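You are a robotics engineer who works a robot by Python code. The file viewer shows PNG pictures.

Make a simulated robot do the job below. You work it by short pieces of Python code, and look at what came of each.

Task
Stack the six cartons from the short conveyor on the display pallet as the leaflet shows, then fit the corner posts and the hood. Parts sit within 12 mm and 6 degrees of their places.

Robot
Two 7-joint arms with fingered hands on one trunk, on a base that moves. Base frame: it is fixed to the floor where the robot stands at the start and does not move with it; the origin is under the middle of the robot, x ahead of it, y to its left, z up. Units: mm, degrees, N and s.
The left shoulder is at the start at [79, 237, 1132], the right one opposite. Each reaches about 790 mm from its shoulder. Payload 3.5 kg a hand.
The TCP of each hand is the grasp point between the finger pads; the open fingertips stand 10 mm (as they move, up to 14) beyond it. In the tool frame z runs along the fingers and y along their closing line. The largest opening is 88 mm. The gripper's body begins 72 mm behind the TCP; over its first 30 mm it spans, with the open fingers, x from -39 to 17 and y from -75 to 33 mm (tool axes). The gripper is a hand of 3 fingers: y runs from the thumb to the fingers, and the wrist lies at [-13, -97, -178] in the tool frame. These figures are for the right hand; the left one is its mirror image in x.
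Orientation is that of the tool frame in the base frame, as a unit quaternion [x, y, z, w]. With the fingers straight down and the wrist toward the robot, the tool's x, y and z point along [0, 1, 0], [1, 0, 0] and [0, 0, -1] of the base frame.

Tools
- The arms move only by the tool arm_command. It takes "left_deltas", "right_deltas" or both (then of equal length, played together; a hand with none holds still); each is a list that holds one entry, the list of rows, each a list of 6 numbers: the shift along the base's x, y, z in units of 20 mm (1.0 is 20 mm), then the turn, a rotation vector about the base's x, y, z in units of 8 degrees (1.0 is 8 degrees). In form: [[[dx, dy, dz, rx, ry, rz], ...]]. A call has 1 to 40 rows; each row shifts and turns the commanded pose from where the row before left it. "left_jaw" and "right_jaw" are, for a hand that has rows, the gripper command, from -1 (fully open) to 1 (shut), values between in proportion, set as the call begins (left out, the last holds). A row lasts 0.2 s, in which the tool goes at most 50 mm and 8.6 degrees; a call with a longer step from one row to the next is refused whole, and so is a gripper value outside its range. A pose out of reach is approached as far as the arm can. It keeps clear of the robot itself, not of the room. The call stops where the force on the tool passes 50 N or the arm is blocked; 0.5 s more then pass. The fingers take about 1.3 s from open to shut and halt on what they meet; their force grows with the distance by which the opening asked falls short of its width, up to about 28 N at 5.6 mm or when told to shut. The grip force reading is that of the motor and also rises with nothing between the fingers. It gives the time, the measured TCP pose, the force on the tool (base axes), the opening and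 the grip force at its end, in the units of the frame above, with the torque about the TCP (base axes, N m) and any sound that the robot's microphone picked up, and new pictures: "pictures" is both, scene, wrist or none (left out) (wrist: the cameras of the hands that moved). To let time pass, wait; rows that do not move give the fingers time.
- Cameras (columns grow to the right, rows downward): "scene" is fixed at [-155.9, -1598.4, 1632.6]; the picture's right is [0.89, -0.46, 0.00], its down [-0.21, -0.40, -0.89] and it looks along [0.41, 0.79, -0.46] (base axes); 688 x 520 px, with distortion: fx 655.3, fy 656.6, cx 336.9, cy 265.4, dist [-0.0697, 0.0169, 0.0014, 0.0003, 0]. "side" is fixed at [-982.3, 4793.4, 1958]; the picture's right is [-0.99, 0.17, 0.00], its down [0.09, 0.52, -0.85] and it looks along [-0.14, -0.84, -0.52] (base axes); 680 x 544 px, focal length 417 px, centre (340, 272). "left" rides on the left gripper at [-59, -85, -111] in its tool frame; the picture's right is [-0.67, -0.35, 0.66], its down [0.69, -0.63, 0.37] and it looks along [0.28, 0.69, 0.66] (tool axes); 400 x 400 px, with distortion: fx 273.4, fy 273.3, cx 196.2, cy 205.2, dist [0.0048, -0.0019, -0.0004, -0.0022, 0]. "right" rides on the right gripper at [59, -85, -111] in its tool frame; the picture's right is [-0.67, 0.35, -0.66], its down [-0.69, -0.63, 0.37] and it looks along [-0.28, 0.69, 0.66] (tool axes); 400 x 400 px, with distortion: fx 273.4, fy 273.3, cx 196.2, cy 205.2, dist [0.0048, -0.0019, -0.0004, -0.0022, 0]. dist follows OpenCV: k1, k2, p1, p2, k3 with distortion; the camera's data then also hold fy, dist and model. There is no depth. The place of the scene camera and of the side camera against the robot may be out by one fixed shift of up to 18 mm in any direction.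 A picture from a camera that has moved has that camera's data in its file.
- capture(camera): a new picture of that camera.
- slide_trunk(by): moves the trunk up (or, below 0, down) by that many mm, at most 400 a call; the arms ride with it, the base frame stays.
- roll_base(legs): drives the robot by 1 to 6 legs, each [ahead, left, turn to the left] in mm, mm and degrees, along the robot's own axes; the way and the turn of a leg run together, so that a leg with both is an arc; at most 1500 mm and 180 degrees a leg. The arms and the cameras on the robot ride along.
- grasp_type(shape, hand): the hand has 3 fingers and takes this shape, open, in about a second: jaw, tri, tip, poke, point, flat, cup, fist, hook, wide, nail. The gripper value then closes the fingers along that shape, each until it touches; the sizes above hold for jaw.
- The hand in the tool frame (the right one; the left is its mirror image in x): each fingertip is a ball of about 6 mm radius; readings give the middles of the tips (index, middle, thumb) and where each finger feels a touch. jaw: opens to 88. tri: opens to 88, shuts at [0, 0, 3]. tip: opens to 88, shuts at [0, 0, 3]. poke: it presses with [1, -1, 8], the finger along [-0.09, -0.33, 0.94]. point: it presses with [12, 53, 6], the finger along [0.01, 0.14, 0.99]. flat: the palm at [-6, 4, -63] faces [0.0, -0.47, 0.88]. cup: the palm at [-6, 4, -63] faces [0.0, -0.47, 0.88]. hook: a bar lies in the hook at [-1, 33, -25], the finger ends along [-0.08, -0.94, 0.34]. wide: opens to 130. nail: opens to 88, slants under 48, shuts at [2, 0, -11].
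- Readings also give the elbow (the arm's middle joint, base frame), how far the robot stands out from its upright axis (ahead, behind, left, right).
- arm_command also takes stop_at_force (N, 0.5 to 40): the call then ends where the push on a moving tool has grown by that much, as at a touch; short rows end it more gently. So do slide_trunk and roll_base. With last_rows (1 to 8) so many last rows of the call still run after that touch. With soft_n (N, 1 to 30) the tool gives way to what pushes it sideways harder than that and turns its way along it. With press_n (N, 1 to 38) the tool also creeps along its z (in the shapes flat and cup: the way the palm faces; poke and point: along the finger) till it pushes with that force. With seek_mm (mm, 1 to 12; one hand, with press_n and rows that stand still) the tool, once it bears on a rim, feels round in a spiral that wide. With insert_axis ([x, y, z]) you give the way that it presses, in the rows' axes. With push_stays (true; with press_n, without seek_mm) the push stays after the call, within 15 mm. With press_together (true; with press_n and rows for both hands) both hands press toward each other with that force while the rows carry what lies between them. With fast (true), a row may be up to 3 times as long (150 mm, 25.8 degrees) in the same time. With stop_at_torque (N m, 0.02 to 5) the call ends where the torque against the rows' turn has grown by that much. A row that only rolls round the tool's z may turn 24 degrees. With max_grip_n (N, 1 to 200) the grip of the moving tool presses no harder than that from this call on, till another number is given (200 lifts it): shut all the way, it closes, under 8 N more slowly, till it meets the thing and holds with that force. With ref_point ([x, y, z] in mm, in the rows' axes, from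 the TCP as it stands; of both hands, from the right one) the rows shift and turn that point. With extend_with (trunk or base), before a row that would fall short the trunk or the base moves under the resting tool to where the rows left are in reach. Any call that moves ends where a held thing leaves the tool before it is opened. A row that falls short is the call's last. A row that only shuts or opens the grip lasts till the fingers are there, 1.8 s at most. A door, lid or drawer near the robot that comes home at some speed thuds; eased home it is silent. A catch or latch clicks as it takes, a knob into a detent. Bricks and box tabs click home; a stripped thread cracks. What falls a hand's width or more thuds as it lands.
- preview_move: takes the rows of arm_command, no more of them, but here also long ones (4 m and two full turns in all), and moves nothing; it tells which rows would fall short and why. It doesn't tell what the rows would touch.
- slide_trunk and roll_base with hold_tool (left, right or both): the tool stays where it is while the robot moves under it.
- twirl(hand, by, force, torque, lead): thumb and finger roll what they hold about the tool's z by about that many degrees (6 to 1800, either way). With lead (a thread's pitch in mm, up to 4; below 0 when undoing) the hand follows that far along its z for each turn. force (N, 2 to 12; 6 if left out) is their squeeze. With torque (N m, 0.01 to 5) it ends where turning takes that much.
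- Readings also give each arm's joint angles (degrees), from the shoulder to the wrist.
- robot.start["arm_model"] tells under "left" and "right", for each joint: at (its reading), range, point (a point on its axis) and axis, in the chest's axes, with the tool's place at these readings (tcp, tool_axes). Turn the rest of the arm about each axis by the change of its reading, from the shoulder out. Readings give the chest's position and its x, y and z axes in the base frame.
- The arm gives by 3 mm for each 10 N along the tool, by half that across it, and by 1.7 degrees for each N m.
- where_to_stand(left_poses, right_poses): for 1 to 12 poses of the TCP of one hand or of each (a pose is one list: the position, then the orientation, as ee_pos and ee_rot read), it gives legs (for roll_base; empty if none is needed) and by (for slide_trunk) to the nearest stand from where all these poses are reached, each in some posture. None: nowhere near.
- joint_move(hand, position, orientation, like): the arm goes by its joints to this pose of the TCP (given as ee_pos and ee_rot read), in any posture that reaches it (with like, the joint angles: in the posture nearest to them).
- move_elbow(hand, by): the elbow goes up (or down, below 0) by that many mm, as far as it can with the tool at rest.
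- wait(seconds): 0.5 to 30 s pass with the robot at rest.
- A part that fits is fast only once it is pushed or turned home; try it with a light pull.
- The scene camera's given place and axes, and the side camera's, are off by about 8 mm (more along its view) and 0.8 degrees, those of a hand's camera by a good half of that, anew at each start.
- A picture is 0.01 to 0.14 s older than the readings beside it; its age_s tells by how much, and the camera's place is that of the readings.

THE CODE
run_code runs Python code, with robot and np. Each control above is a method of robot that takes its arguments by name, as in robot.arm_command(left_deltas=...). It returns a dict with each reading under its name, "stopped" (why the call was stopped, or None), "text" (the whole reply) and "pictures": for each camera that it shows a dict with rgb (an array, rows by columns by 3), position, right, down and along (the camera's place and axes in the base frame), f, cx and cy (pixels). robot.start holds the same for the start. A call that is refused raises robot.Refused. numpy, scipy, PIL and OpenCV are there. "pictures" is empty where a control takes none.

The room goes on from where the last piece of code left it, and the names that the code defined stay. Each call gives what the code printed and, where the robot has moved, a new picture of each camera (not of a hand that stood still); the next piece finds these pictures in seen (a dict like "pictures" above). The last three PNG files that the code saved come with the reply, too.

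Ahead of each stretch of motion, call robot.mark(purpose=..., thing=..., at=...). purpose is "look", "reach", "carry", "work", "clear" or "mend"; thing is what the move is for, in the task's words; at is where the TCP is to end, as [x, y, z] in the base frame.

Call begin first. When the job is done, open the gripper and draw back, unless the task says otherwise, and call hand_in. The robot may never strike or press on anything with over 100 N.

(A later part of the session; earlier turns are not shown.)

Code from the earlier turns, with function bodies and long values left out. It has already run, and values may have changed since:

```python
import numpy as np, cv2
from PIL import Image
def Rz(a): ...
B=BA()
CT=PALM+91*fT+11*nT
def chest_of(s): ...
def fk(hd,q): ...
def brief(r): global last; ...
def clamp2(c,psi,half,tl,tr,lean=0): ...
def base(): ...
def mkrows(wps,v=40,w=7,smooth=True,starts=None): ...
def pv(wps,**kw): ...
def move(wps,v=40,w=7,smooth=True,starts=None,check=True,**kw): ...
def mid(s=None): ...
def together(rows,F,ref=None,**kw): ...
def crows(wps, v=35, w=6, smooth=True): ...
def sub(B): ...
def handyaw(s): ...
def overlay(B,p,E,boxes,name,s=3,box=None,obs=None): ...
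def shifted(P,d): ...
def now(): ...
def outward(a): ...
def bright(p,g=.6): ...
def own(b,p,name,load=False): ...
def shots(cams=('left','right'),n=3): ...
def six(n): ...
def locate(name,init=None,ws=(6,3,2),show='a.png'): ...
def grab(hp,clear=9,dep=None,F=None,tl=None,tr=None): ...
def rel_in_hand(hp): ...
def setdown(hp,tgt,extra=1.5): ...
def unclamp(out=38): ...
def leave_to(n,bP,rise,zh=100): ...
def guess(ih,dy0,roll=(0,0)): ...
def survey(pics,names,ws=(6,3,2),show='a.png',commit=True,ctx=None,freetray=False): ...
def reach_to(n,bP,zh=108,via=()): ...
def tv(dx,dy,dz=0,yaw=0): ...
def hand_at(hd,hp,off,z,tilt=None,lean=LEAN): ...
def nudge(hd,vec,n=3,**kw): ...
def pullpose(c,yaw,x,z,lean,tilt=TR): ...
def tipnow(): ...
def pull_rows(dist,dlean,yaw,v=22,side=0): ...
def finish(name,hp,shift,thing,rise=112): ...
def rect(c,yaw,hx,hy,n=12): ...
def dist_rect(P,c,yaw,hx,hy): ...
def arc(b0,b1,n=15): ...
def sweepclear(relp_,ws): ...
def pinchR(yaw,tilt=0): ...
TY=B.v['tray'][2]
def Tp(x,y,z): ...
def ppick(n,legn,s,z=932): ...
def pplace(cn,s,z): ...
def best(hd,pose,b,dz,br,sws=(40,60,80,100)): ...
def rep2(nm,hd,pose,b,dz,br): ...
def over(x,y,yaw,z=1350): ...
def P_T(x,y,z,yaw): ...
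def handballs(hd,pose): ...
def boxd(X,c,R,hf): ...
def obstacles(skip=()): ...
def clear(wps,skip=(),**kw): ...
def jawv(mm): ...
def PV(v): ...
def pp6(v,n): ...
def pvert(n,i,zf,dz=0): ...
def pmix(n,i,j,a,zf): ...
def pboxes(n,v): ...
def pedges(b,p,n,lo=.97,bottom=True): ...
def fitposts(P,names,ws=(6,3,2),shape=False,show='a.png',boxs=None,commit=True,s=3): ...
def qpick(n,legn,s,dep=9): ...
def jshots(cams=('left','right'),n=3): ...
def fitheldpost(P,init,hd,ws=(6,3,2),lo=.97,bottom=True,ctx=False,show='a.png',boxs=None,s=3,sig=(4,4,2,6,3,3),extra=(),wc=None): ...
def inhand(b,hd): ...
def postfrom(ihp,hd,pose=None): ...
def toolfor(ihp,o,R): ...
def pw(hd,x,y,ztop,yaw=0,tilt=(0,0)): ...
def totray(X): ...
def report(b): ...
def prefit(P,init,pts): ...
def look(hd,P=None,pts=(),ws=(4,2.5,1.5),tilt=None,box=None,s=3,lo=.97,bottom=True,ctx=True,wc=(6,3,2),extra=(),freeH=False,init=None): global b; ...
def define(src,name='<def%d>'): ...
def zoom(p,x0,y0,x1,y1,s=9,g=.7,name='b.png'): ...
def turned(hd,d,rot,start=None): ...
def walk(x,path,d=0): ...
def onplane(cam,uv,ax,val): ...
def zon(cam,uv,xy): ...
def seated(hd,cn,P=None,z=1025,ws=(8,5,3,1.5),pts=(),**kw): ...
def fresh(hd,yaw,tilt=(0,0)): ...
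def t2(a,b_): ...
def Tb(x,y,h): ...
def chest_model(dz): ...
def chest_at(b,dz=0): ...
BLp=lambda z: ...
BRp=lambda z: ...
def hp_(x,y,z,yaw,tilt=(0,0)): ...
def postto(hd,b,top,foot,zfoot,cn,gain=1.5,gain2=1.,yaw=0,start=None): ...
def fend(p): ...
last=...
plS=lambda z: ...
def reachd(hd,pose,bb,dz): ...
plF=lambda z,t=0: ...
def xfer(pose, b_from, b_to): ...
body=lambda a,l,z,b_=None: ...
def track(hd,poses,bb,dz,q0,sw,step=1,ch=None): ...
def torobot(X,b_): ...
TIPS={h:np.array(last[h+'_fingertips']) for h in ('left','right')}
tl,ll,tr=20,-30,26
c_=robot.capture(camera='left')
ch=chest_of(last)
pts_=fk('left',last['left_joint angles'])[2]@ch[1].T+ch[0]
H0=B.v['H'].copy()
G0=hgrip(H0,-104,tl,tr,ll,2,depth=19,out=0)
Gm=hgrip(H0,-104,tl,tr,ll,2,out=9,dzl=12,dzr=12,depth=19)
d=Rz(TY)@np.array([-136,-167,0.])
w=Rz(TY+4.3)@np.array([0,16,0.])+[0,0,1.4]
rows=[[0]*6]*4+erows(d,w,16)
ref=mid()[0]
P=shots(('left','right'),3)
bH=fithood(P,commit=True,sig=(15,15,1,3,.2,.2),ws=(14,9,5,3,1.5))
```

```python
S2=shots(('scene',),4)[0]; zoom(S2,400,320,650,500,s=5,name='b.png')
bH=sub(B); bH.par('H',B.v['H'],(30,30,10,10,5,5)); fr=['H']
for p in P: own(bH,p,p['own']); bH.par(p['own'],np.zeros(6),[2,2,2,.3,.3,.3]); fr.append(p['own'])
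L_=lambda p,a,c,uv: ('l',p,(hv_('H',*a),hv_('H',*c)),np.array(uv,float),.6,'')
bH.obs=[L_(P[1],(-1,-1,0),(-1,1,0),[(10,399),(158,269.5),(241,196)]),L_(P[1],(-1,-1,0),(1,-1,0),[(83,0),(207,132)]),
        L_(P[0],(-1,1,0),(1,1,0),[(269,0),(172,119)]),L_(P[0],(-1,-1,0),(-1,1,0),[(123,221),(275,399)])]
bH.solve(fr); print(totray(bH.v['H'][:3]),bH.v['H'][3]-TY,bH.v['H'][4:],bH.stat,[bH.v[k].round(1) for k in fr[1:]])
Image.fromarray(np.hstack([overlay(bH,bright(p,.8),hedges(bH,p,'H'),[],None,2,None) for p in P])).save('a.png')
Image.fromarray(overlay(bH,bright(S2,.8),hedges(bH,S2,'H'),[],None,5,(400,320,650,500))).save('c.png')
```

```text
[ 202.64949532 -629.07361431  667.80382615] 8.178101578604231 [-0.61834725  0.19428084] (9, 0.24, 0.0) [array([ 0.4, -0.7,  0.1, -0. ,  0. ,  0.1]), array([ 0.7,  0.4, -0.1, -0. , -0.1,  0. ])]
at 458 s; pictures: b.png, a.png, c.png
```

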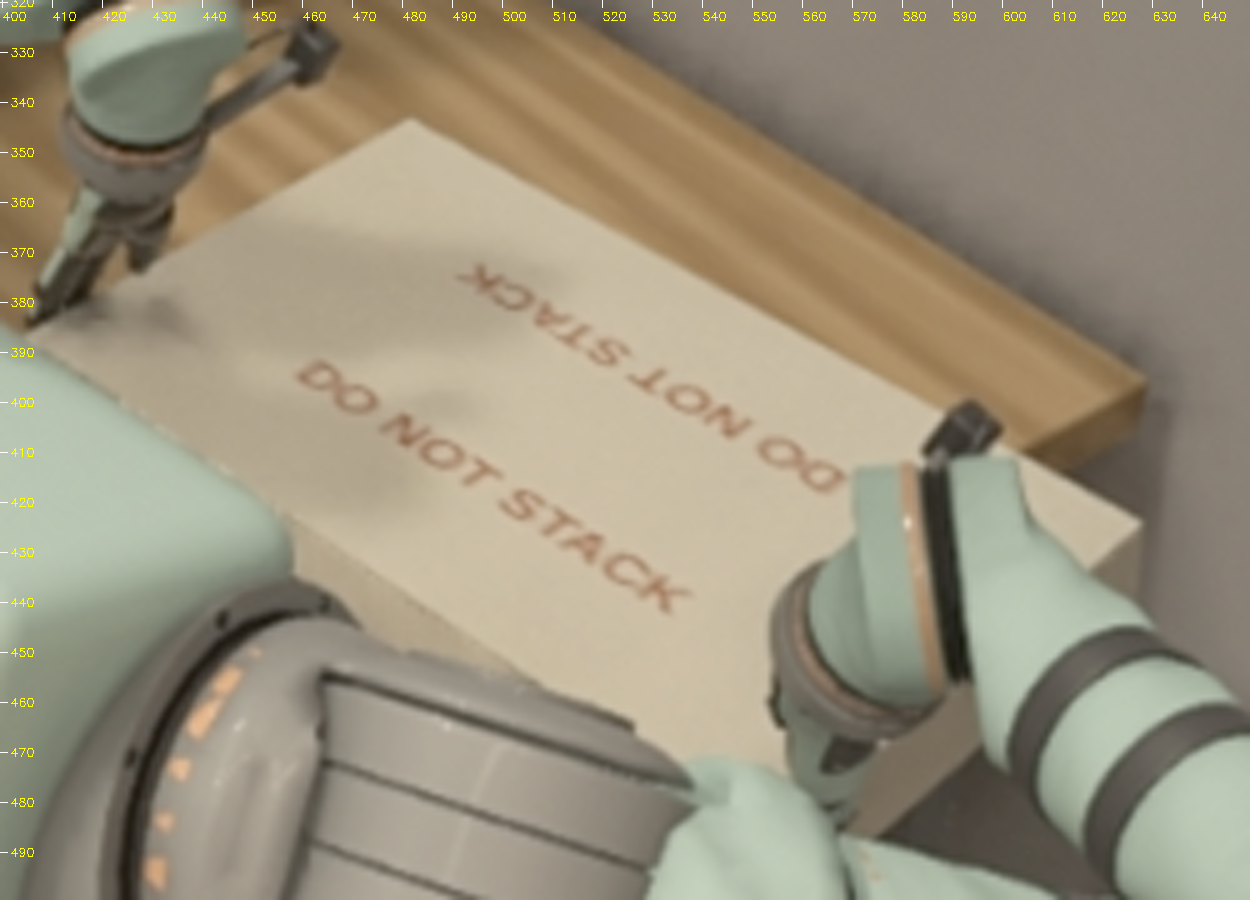

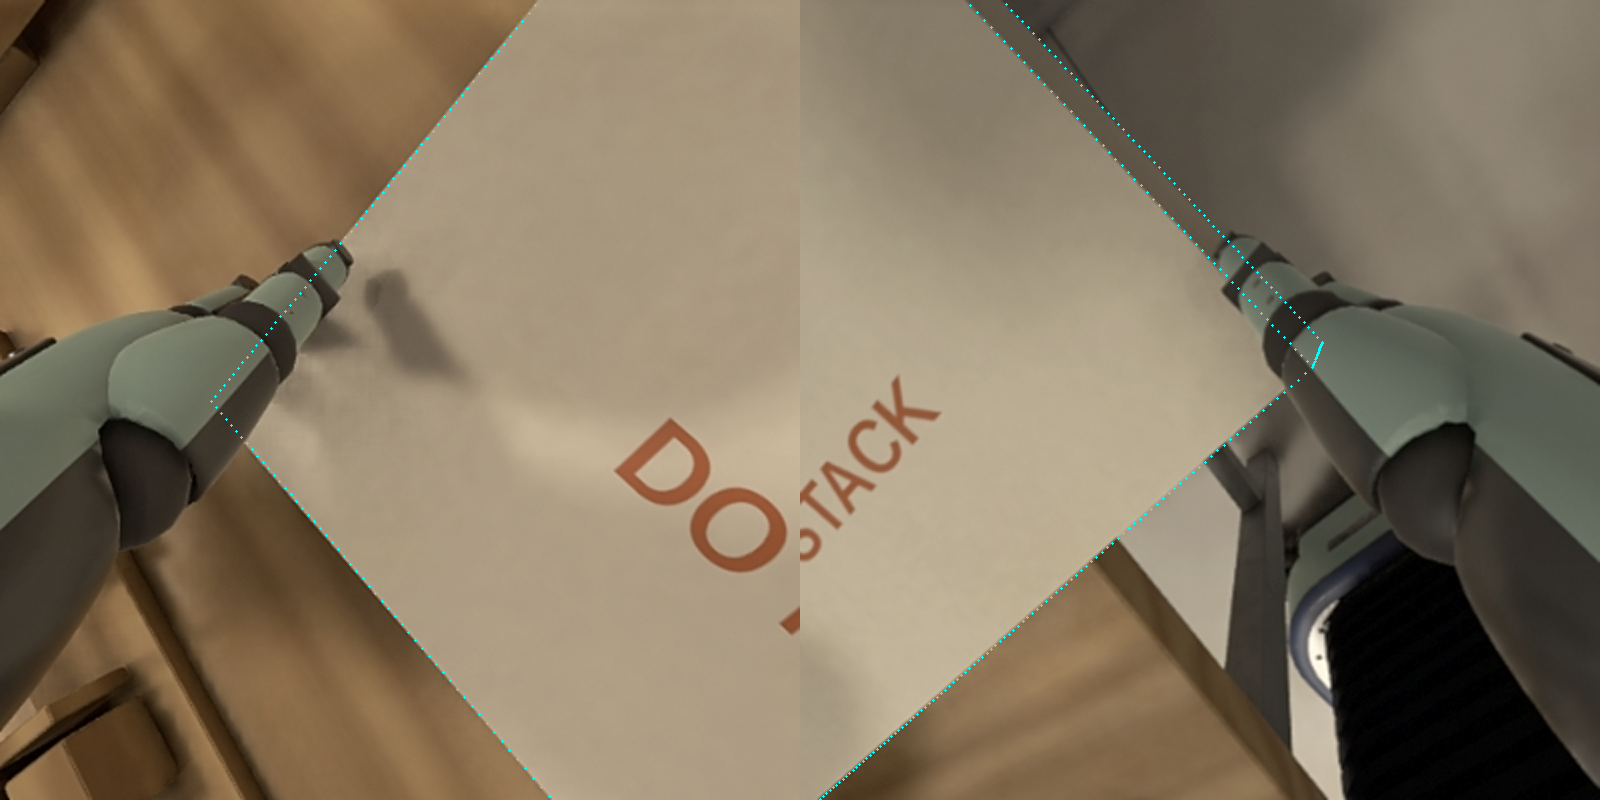

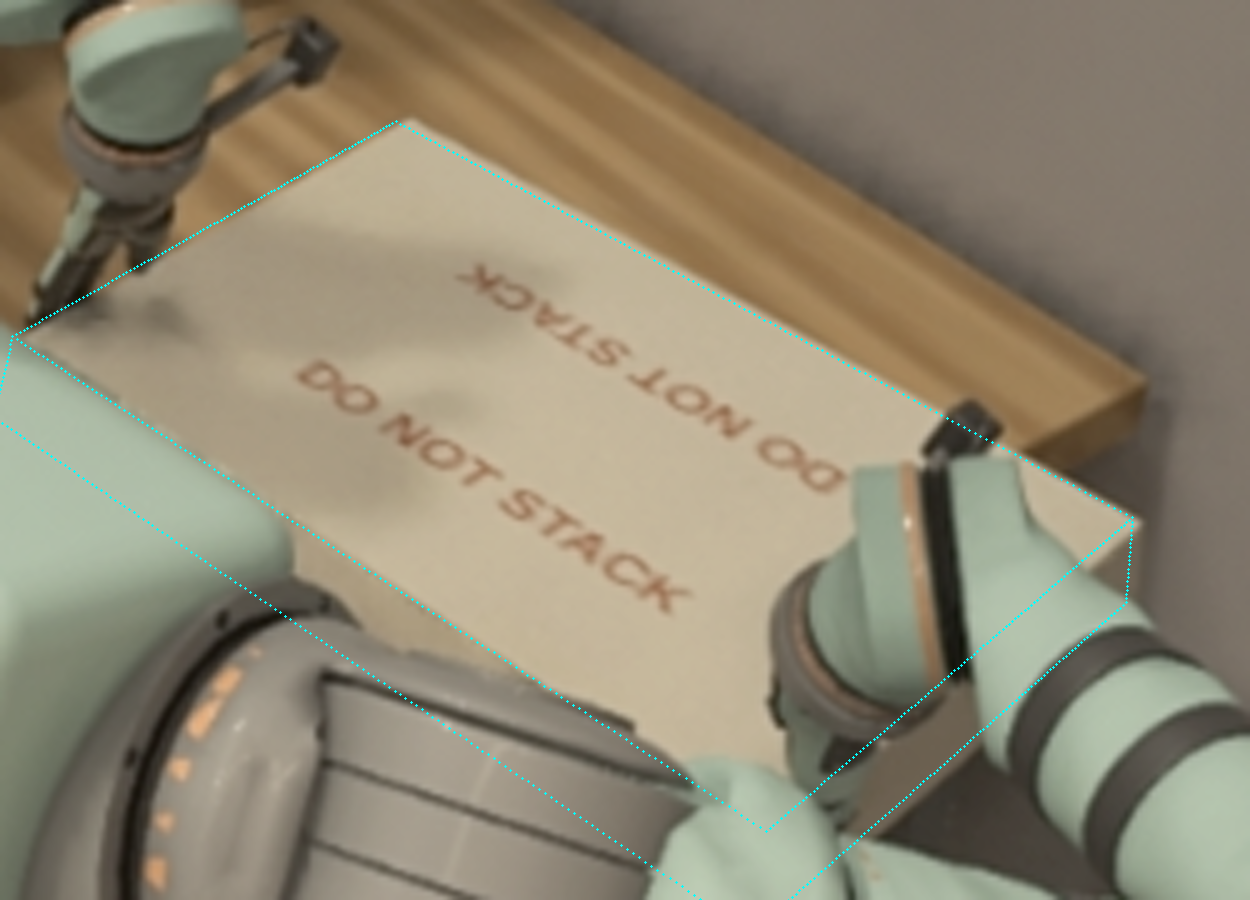

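```python
B.par('H',bH.v['H']); B.v['H'][2]=666.3; B.v['H'][4:]=0
print(last['text'])
```

```text
time_s: 458.4
left_ee_pos: [604.7, -608.5, 680.4]
left_ee_rot: [-0.069, 0.959, -0.267, 0.058]
left_ft_force: [-1.1, 2.7, 1.0]
left_ft_torque: [0.06, 0.01, 0.0]
left_opening: 0.0
left_grip_force: 0.1
left_shape: flat
left_fingertips: [[-8.8, 82.2, -22.7], [8.8, 89.0, -16.9], [-33.1, 47.9, -38.8]]
left_touch: [[-8.6, 69.4, -28.2], -, -]
left_joint angles: [72.0, 62.9, -65.1, 100.3, -140.5, 96.6, -67.7]
left_elbow: [343.4, -442.0, 946.9]
right_ee_pos: [644.9, -899.8, 711.9]
right_ee_rot: [0.84, 0.114, 0.033, -0.53]
right_ft_force: [0.8, -3.0, 0.8]
right_ft_torque: [-0.25, -0.08, 0.0]
right_opening: 0.0
right_grip_force: 0.0
right_shape: flat
right_fingertips: [[10.3, 82.3, -21.4], [-7.3, 90.9, -18.9], [34.0, 47.1, -38.8]]
right_touch: [[8.6, 79.2, -16.6], [-8.5, 90.0, -15.0], -]
right_joint angles: [67.5, 57.7, -62.0, 109.7, -127.5, 65.3, -42.5]
right_elbow: [529.7, -1295.8, 916.2]
left joints allow a turn about the tool's z of: [270.0, -270.0]
right joints allow a turn about the tool's z of: [360.0, -40.0]
trunk travel left (down, up): [-107.0, 348.0]
robot x, y, heading: [108.4, -949.4, 12.6]
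stands out: [619.0, 256.0, 507.0, 493.0]
chest position: [177.5, -933.1, 1017.2]
chest axes: [[0.9263, 0.2057, -0.3156], [-0.2168, 0.9762, -0.0002], [0.3081, 0.0686, 0.9489]]
at 458 s; pictures: none, as the robot has not moved
```

```python
H1=B.v['H'].copy(); N=now()
hf=lambda X:(Rz(-H1[3])@(X-H1[:3])).round(1)
print([hf(N[h][0]+N[h][1]@CT) for h in N])
TH=18
w1=shifted(N,outward(13))
w2=hgrip(H1,-65,11,14,-14,2,out=12,depth=22); w3=hgrip(H1,-4,TH,TH,2,2,out=10,depth=25); w4=hgrip(H1,0,TH,TH,2,2,out=-1,depth=26)
_,path=mkrows([w1,w2,w3,w4],v=20,w=5)
for q in path: print([[hf(q[h][0]+q[h][1]@t).round().astype(int).tolist() for t in TIPS[h][:2]] for h in q])
for hd in ('left','right'): track(hd,[q[hd] for q in path],last[hd+'_joint angles'],swnow(hd),3)
pv([w1,w2,w3,w4],v=20,w=5); print(swnow('left'))
```

```text
[array([-111. ,  208.1,  -18.2]), array([-133.2, -202.6,  -19.6])]
[[[-100, 224, -10], [-119, 230, -20]], [[-125, -222, -14], [-143, -218, -27]]]
[[[-90, 230, -12], [-109, 235, -22]], [[-110, -227, -15], [-127, -224, -28]]]
[[[-78, 233, -13], [-96, 237, -24]], [[-91, -230, -16], [-108, -227, -29]]]
[[[-66, 235, -14], [-84, 238, -26]], [[-72, -232, -16], [-89, -230, -30]]]
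[[[-53, 237, -15], [-71, 239, -28]], [[-54, -234, -16], [-70, -232, -30]]]
[[[-36, 236, -17], [-54, 238, -31]], [[-37, -234, -17], [-54, -231, -31]]]
[[[-20, 235, -18], [-36, 236, -32]], [[-20, -233, -18], [-37, -231, -32]]]
[[[-3, 234, -19], [-19, 234, -34]], [[-4, -233, -18], [-20, -230, -33]]]
[[[7, 228, -20], [-9, 228, -35]], [[6, -228, -19], [-10, -226, -34]]]
[[[9, 222, -20], [-7, 222, -35]], [[8, -222, -20], [-7, -219, -35]]]
   0 [71, 63, -64, 99, -140, 96, -69] 23  elb [-184, -322, 943] wr [38, -494, 881] clr 69
   3 [66, 67, -58, 94, -126, 79, -73] 38  elb [-207, -307, 944] wr [44, -432, 882] clr 66
   6 [64, 67, -56, 81, -106, 65, -88] 58  elb [-209, -307, 937] wr [62, -375, 869] clr 65
   9 [66, 63, -57, 73, -94, 61, -99] 70  elb [-195, -318, 930] wr [79, -359, 857] clr 69
   0 [66, 59, -61, 109, -127, 65, -44] 34  elb [-63, -1194, 914] wr [53, -934, 873] clr 678
   3 [68, 56, -60, 98, -120, 63, -57] 43  elb [-54, -1181, 914] wr [99, -942, 868] clr 685
   6 [72, 52, -62, 86, -115, 60, -65] 48  elb [-40, -1156, 914] wr [139, -938, 861] clr 682
   9 [75, 48, -63, 79, -113, 58, -69] 50  elb [-29, -1132, 914] wr [160, -923, 857] clr 667
10 rows: every row is in reach
89.93210418100051
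at 458 s; pictures: scene, side
```

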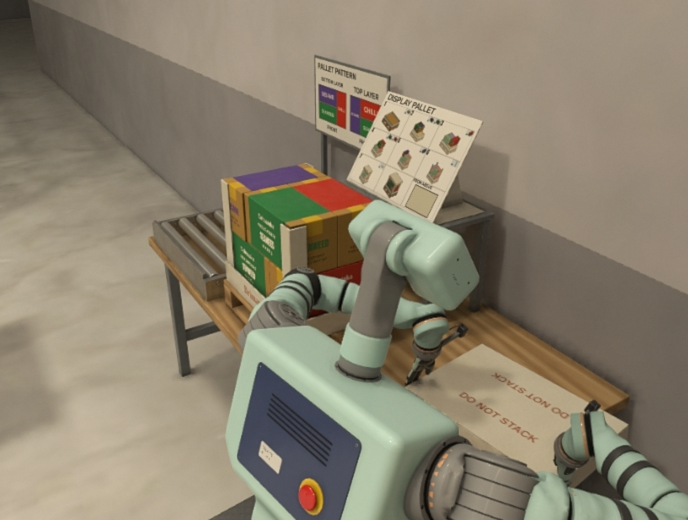

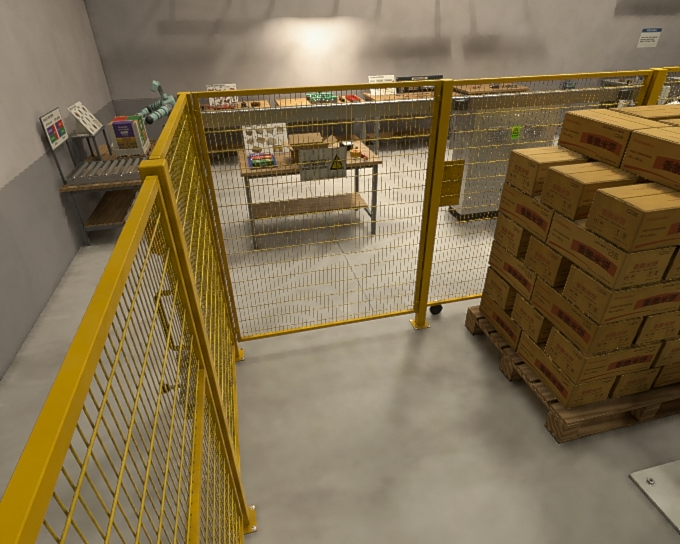

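```python
robot.mark(purpose='reach',thing='hood (middle of both ends)',at=w4['left'][0].round().tolist())
r=move([shifted(N,outward(19))],v=8,smooth=False)
assert 'left_touch' not in r['text'] and 'right_touch' not in r['text']
w2=hgrip(H1,-65,11,14,-14,2,out=12,depth=22); w3=hgrip(H1,0,TH,TH,2,2,out=8,depth=26)
r=move([w2,w3],v=20,w=5,stop_at_force=None) if False else move([w2,w3],v=20,w=5)
P=shots(('left','right'),3)
bH=fithood(P,commit=False,sig=(6,6,1,1.5,.2,.2),ws=(7,5,3,1.5)); print([bH.v[p['own']].round(1) for p in P])
```

```text
t 460.1 stopped: None base [108.3, -949.4, 12.6] chest [177.5, -933.1, 1017.2]
  l [600.3, -588.9, 680.6] F [1.2, 0.5, -0.2] T [0.01, -0.02, 0.04] q [71, 65, -64, 100, -139, 95, -70] elb [334, -436, 949]
  r [647.5, -915.8, 710.3] F [0.2, 0.0, -0.4] T [-0.02, 0.03, 0.0] q [66, 60, -61, 110, -125, 64, -45] elb [525, -1307, 919]
  | left joints allow a turn about the tool's z of: [270.0, -270.0]
  | right joints allow a turn about the tool's z of: [360.0, -260.0]
   err l [-1.2  0.9  0.2] [-0.2  0.2 -0.2]
   err r [-0.6  2.7 -1.6] [0.4 0.2 0.3]
t 462.3 stopped: None base [108.3, -949.4, 12.6] chest [177.7, -932.7, 1017.2]
  l [692.5, -545.8, 703.1] F [0.3, 0.8, 1.2] T [-0.01, 0.02, 0.01] q [60, 60, -43, 72, -105, 69, -102] elb [316, -445, 904]
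  r [769.0, -891.6, 706.1] F [-0.5, 0.4, -0.9] T [0.03, 0.03, 0.0] q [74, 49, -61, 79, -114, 59, -70] elb [551, -1244, 912]
  | left joints allow a turn about the tool's z of: [60.0, -50.0]
  | right joints allow a turn about the tool's z of: [60.0, -140.0]
   err l [ 2.4  0.6 -0.4] [ 0.1 -0.3  0. ]
   err r [1.2 0.8 2.6] [-0.1 -0.   0.3]
hood tray [ 202.6 -629.5  667.2] yaw 7.77 tilt [-0.07 -0.04] sd [1.7 1.5 0.8 0.2 0.2 0.2] [287.1 421.7  48.8   4.9] (85, 0.15, 0.0)
[array([-1.5, -1.4,  1.2, -0. ,  0. ,  0.1]), array([ 1.6, -1.1,  1.1,  0.1,  0.1, -0. ])]
at 462 s; pictures: scene, right, left, side, a.png
```

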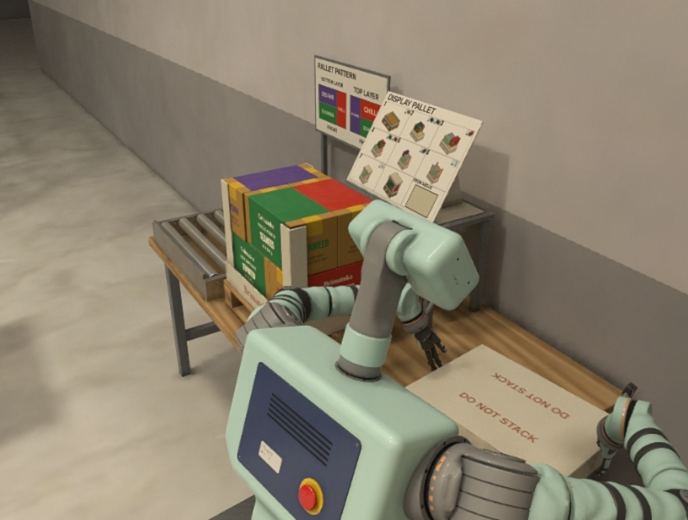

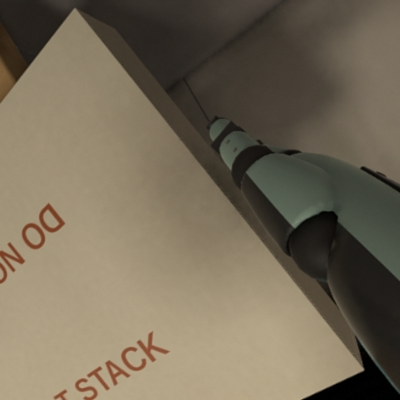

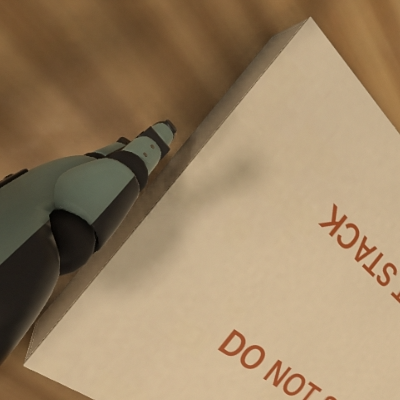

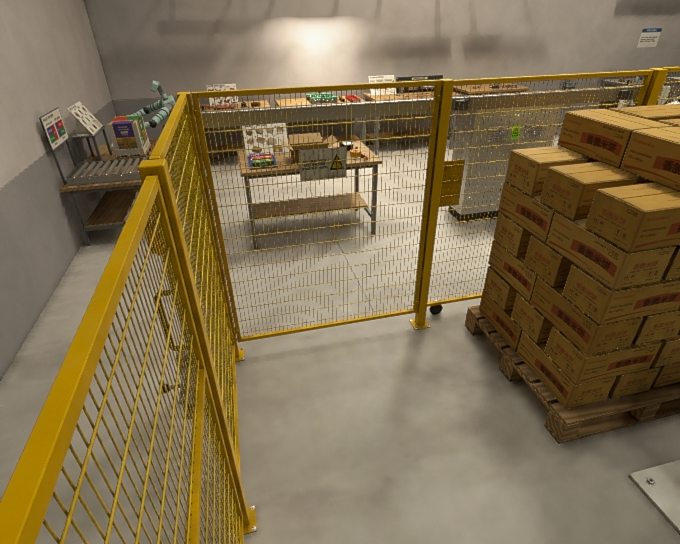

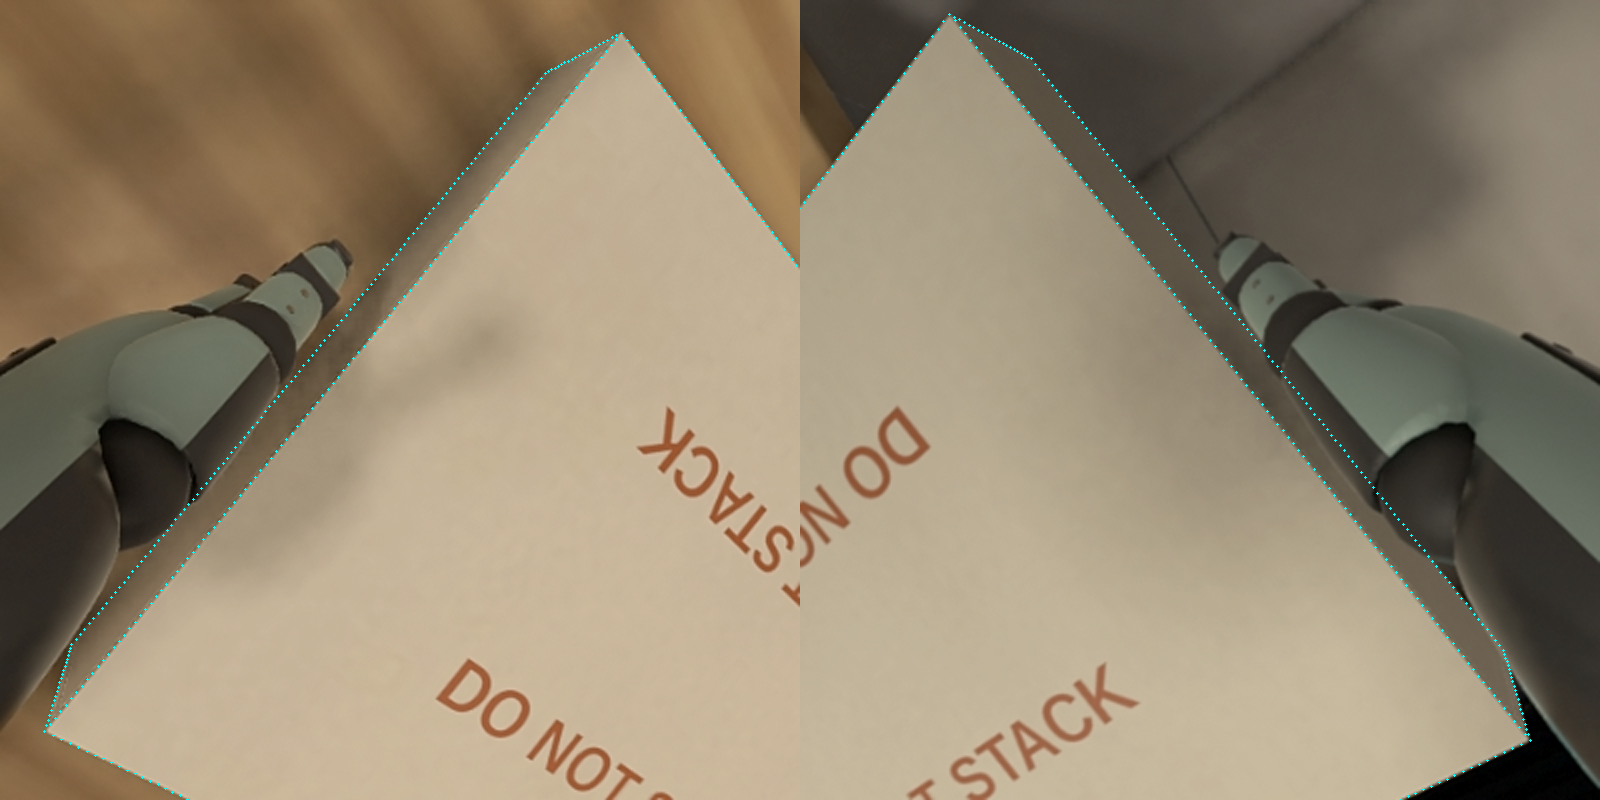

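```python
B.par('H',bH.v['H']); H1=B.v['H'].copy()
G=hgrip(H1,0,TH,TH,8,8,out=-2,depth=27)
r=move([G],v=6,w=2.5)
r=together([[0]*6]*9,15)
N=now(); hf=lambda X:(Rz(-H1[3])@(X-H1[:3])).round(1)
print([hf(N[h][0]+N[h][1]@CT) for h in N]); print([l for l in r['text'].split('\n') if 'mean' in l or 'press' in l])
```

```text
t 463.5 stopped: None base [108.4, -949.4, 12.6] chest [177.8, -932.7, 1017.1]
  l [688.9, -549.6, 706.5] F [0.1, -0.4, -1.0] T [-0.04, 0.03, -0.02] q [58, 59, -41, 68, -98, 71, -110] elb [314, -445, 899]
  r [764.6, -891.4, 705.7] F [-0.1, 0.6, 0.4] T [0.01, -0.01, -0.01] q [70, 49, -58, 79, -108, 56, -76] elb [544, -1248, 901]
  | left joints allow a turn about the tool's z of: [50.0, -40.0]
  | right joints allow a turn about the tool's z of: [60.0, -140.0]
   err l [-1.7 -0.2 -0.9] [-0.1  0.2  0.4]
   err r [-0.1 -0.8 -1.7] [ 0.3 -0.1 -0.3]
t 465.8 stopped: None base [108.4, -949.4, 12.6] chest [177.5, -932.7, 1017.1]
  l [692.3, -563.1, 706.9] F [-3.5, 15.3, 0.2] T [1.12, 0.24, 0.36] q [59, 59, -42, 72, -102, 69, -103] elb [314, -444, 900]
  r [762.9, -877.3, 705.0] F [3.2, -15.7, 1.0] T [-1.14, -0.22, -0.35] q [72, 47, -60, 79, -112, 57, -70] elb [548, -1238, 900]
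  | left_touch: [[-10.5, 81.5, -20.4], [9.4, 92.1, -18.0], -]
  | right_touch: [[10.1, 82.3, -20.4], [-8.4, 92.3, -18.9], -]
  | left joints allow a turn about the tool's z of: [60.0, -40.0]
  | right joints allow a turn about the tool's z of: [60.0, -140.0]
  mid [ 748.2 -715.5  640.1] 401.6 [[-9.8, 88.3, -2.2], [9.7, 98.6, -4.7], [-33.1, 50.1, 0.7]] [[9.8, 87.5, -1.9], [-8.7, 98.0, -5.5], [34.0, 49.4, 1.0]]
[array([ -2.2, 200.8, -26. ]), array([   0.6, -200.8,  -28. ])]
['left_mean force: [-2.37, 8.67, 1.37]', 'right_mean force: [1.38, -8.53, 1.62]']
at 466 s; pictures: scene, right, left, side
```

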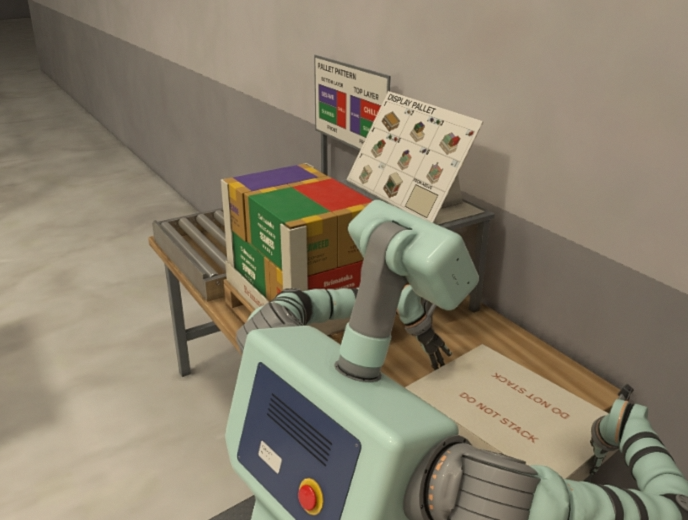

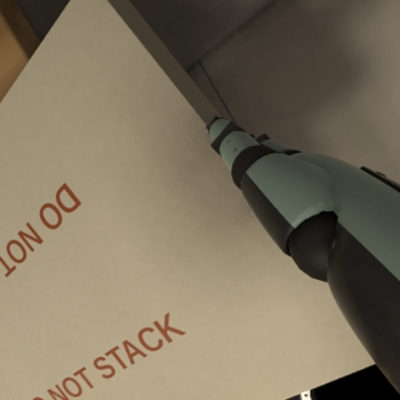

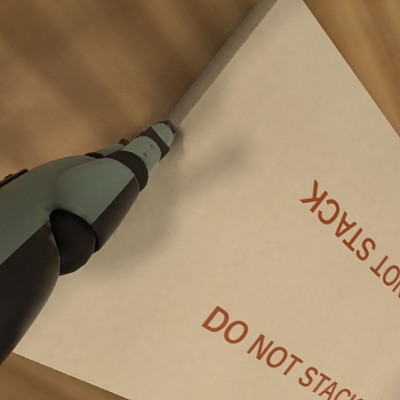

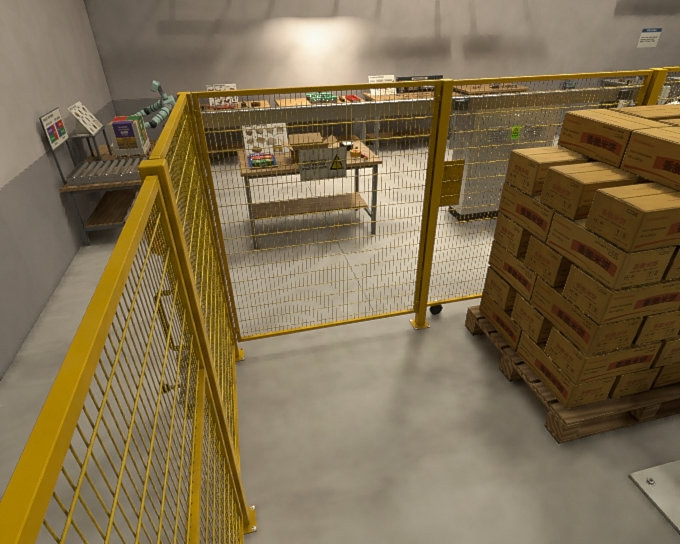

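```python
robot.mark(purpose='carry',thing='hood',at=clamp2(Tp(0,0,1003),TY,201,TH,TH,8)['right'][0].round().tolist())
P0h=shots(('left','right'),3); b0h=fithood(P0h,commit=False,sig=(4,4,1,1,.2,.2),ws=(7,5,3,1.5),show=None)
def inmid(Hv):
    N=now(); m=mid()[0]; y=handyaw(last)+90
    return np.r_[Rz(-y)@(Hv[:3]-m),Hv[3]-y,Hv[4:]]
print('in hands',inmid(b0h.v['H']).round(1))
r=together(erows([0,0,22],[0,0,0],5)+[[0]*6]*1,16)
B.par('H',b0h.v['H']+[0,0,21,0,0,0])
P=shots(('left','right'),3); bH=fithood(P,sig=(3,3,4,1,2,2),ws=(7,5,3,1.5)); print('in hands',inmid(bH.v['H']).round(1),[bH.v[p['own']].round(1) for p in P])
```

```text
hood tray [ 203.8 -630.1  667.6] yaw 7.9 tilt [-0.14 -0.06] sd [1.7 1.5 0.8 0.2 0.2 0.2] [287.1 421.7  48.8   4.9] (67, 0.1, 0.0)
in hands [ 1.9 -0.8 27.5 -0.3 -0.1 -0.1]
t 467.5 stopped: None base [108.3, -949.4, 12.6] chest [178.0, -932.6, 1017.1]
  l [692.2, -558.0, 727.5] F [-4.7, 19.3, -0.1] T [1.36, 0.32, 0.39] q [60, 61, -42, 74, -102, 71, -103] elb [314, -438, 913]
  r [763.0, -881.8, 726.6] F [4.1, -19.2, -0.3] T [-1.32, -0.28, -0.42] q [74, 50, -60, 82, -112, 59, -69] elb [552, -1247, 917]
  | left_touch: [[-9.7, 78.6, -16.2], [8.8, 89.4, -13.8], -]
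  | right_touch: [[9.8, 78.6, -16.4], [-9.4, 87.9, -14.1], -]
  | left joints allow a turn about the tool's z of: [60.0, -50.0]
  | right joints allow a turn about the tool's z of: [60.0, -150.0]
  mid [ 748.2 -715.4  661.4] 411.6 [[-10.3, 87.3, 2.4], [9.4, 96.7, 0.6], [-33.1, 50.1, 0.7]] [[10.4, 87.3, 3.7], [-9.7, 96.5, 0.5], [34.0, 49.4, 1.0]]
hood tray [ 203.5 -630.   691.1] yaw 7.85 tilt [-0.32 -1.11] sd [2.2 1.4 1.3 0.2 0.2 1. ] [287.1 421.7  48.8   4.9] (68, 0.13, 0.0)
in hands [ 1.6 -0.7 29.7 -0.1 -0.3 -1.1] [array([-1.2, -1.7,  0.1, -0.1, -0. ,  0. ]), array([ 1.7, -0.7, -0.8,  0.1, -0. ,  0. ])]
at 467 s; pictures: scene, right, left, side, a.png
```

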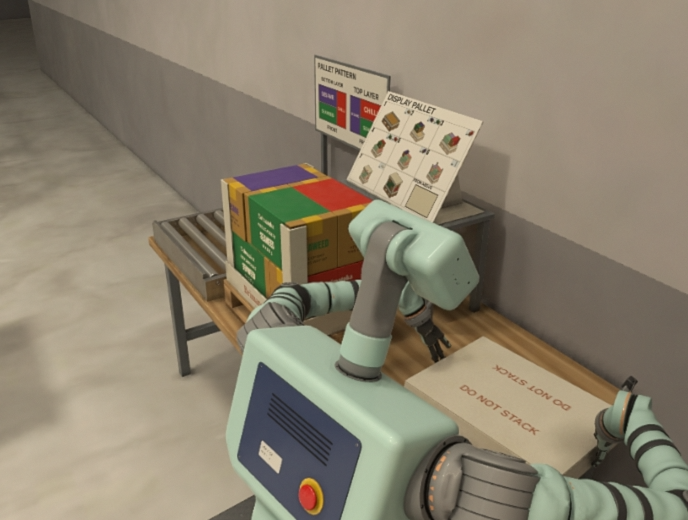

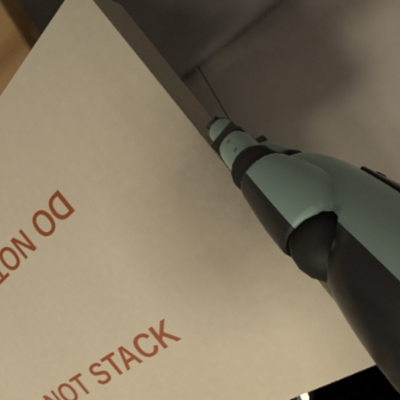

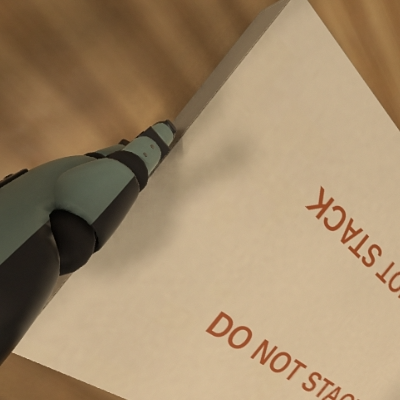

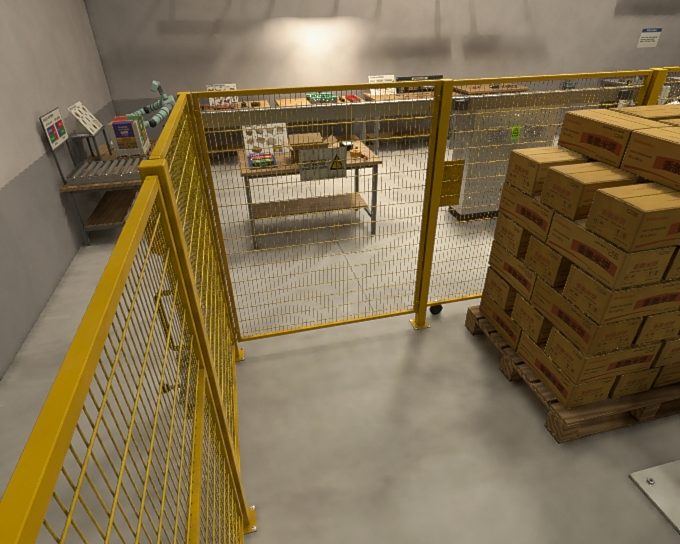

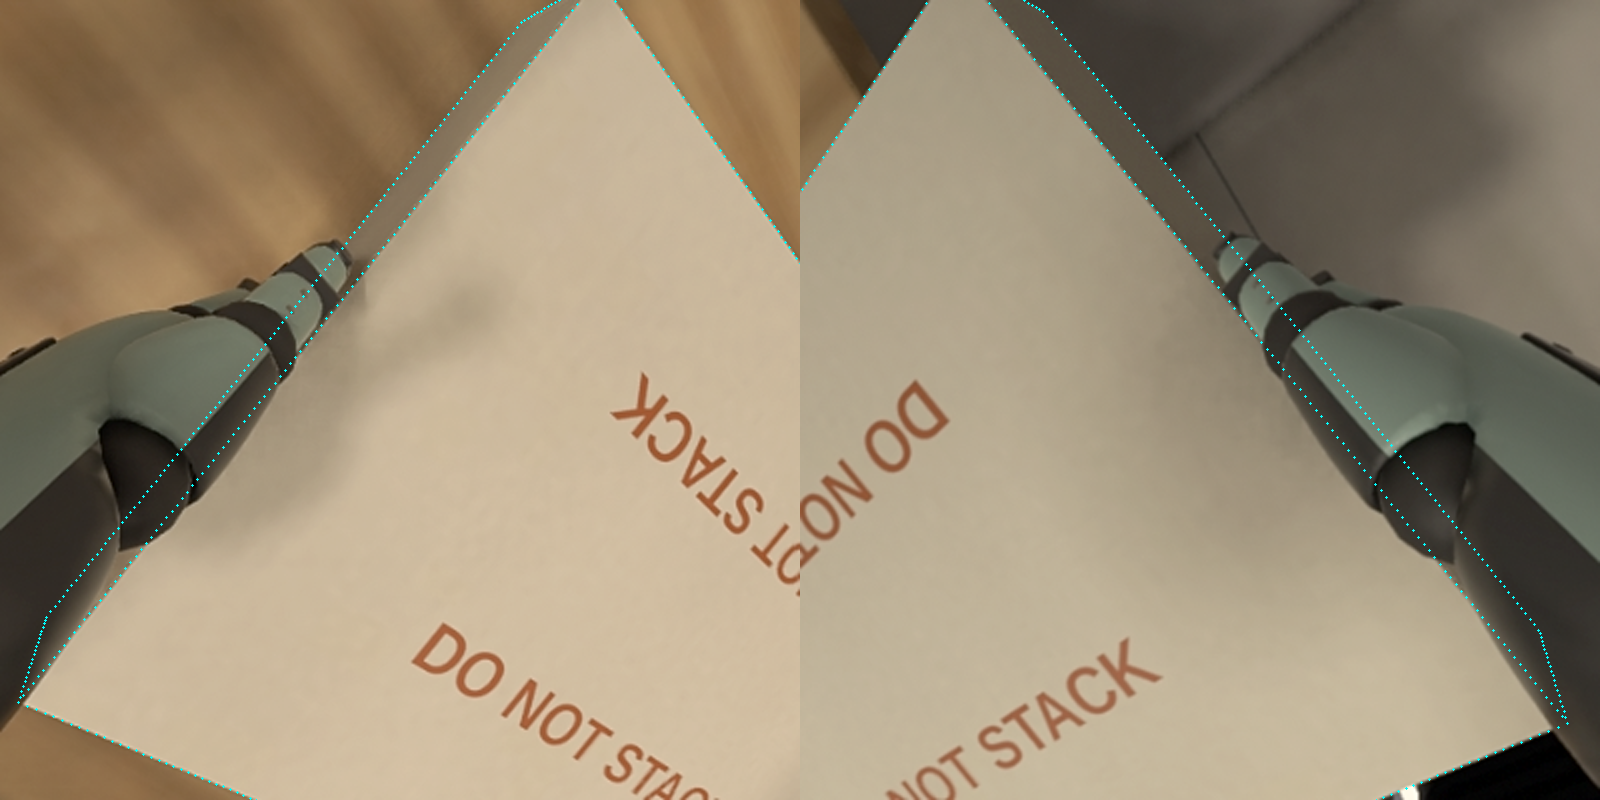

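```python
bq_=np.array(base()); Hc=B.v['H'].copy(); IM=inmid(Hc)
tgt=np.r_[bq_[:2],0]+Rz(bq_[2])@np.array([545,0,0.]); tgt[2]=617.5+48.8+112
d=tgt-Hc[:3]; dy=bq_[2]-Hc[3]; print(d,dy)
rows=crows([np.r_[d*[.15,.15,.5],0,0,dy*.2],np.r_[d,0,0,dy]],v=16,w=3)+[[0]*6]*2
ref=mid()[0]; print(len(rows),robot.preview_move(left_deltas=[rows],right_deltas=[rows],ref_point=(ref-np.array(last['right_ee_pos'])).tolist())['text'][:60])
r=together(rows,17)
def guessH():
    m=mid()[0]; y=handyaw(last)+90; return np.r_[m+Rz(y)@IM[:3],y+IM[3],IM[4:]]
B.par('H',guessH())
P=shots(('left','right'),3); bH=fithood(P,sig=(3,3,4,1,2,2),ws=(7,5,3,1.5),show=None); IM=inmid(bH.v['H']); print('in hands',IM.round(1))
```

```text
[-109.77187212 -114.75364208   87.2220198 ] 0.2675666652617359
16 every row is in reach
left fingertips at the last pose, as n
t 471.2 stopped: None base [108.3, -949.4, 12.6] chest [177.0, -933.4, 1017.2]
  l [580.4, -674.6, 814.1] F [-4.0, 14.3, -0.2] T [1.01, 0.28, 0.25] q [53, 76, -36, 120, -111, 68, -63] elb [254, -402, 958]
  r [653.7, -997.8, 814.6] F [2.7, -14.2, -0.4] T [-1.05, -0.17, -0.28] q [61, 82, -48, 121, -105, 58, -60] elb [472, -1385, 991]
  | left_touch: [[-8.5, 81.0, -17.8], [9.0, 90.3, -16.2], -]
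  | right_touch: [[10.5, 77.8, -14.8], [-8.9, 88.0, -14.1], -]
  | left joints allow a turn about the tool's z of: [260.0, -360.0]
  | right joints allow a turn about the tool's z of: [280.0, -260.0]
  mid [ 637.7 -831.8  748.3] 410.2 [[-10.0, 87.8, -0.8], [9.0, 97.4, -2.7], [-33.1, 50.1, 0.7]] [[10.7, 87.6, 3.6], [-9.4, 97.4, 1.9], [34.0, 49.4, 1.0]]
hood tray [  86.3 -735.7  779.9] yaw 7.67 tilt [-0.4   0.54] sd [2.4 1.5 2.9 0.3 0.3 1.3] [287.1 421.7  48.8   4.9] (41, 0.22, 0.0)
in hands [ 3.9  0.6 31.6 -0.6 -0.4  0.5]
at 471 s; pictures: scene, right, left, side
```

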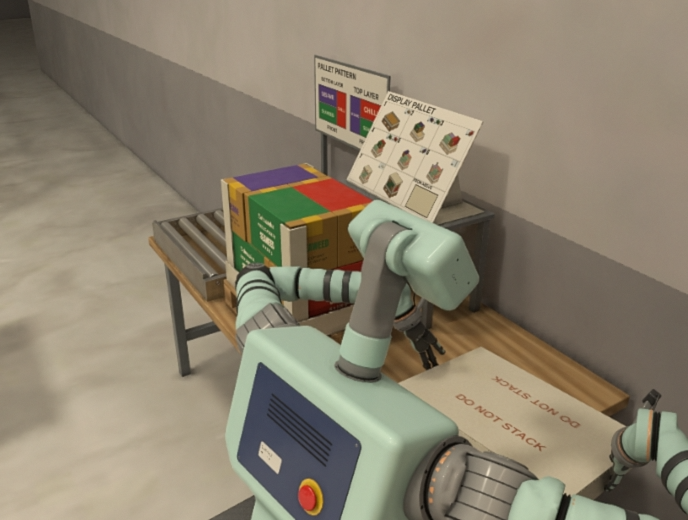

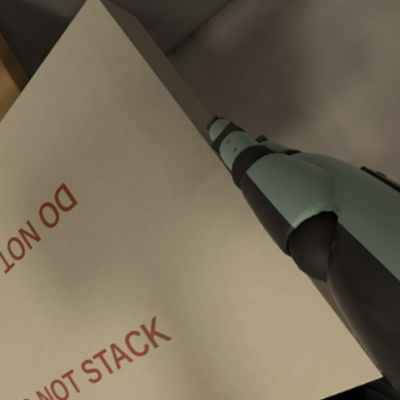

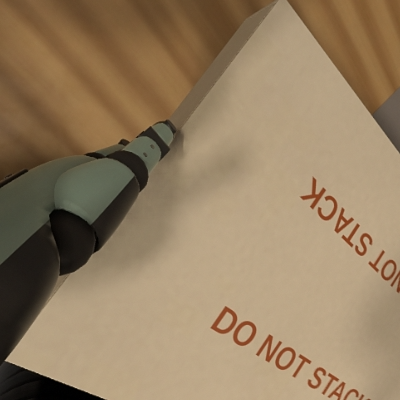

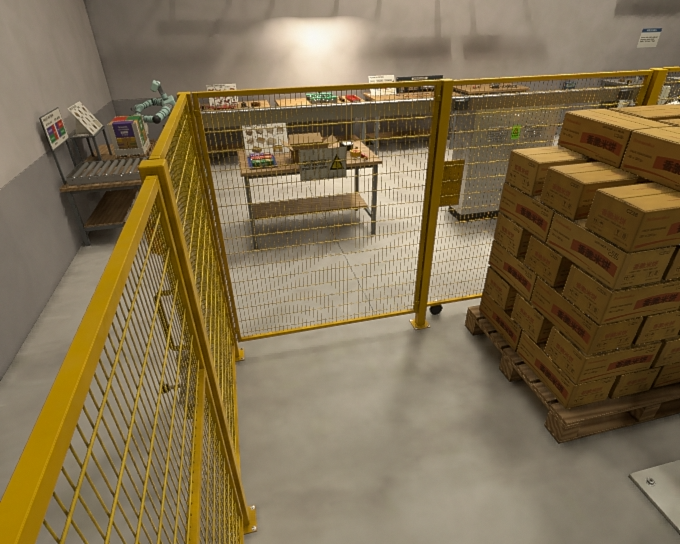

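```python
r=robot.slide_trunk(by=335); brief(r); print(mid(),[l for l in r['text'].split('\n') if 'trunk' in l])
B.par('H',guessH())
P=shots(('left','right'),3); bH=fithood(P,sig=(3,3,4,1,2,2),ws=(7,5,3,1.5),show=None); IM=inmid(bH.v['H']); print('in hands',IM.round(1))
```

```text
t 475.9 stopped: None base [108.4, -949.4, 12.6] chest [85.7, -953.6, 1367.5]
  l [582.7, -674.6, 1148.5] F [-3.5, 14.2, -0.3] T [1.07, 0.27, 0.22] q [54, 62, -56, 94, -104, 64, -76] elb [230, -452, 1316]
  r [655.5, -999.0, 1149.4] F [3.6, -15.0, -0.1] T [-1.08, -0.25, -0.26] q [56, 63, -59, 95, -101, 61, -76] elb [429, -1349, 1328]
  | left_touch: [-, [9.5, 89.0, -13.5], -]
  | right_touch: [[9.3, 78.6, -14.6], [-9.7, 88.6, -12.6], -]
(array([ 639.72086185, -832.249673  , 1083.01998426]), np.float64(411.73228541566095)) ['trunk travel left (down, up): [-442.0, 13.0]']
hood tray [  88.2 -736.4 1113. ] yaw 7.89 tilt [-0.35  4.91] sd [2.9 1.5 3.1 0.3 0.3 1.5] [287.1 421.7  48.8   4.9] (38, 0.3, 0.0)
in hands [ 3.8  0.6 30.  -0.4 -0.3  4.9]
at 476 s; pictures: scene, right, left, side
```

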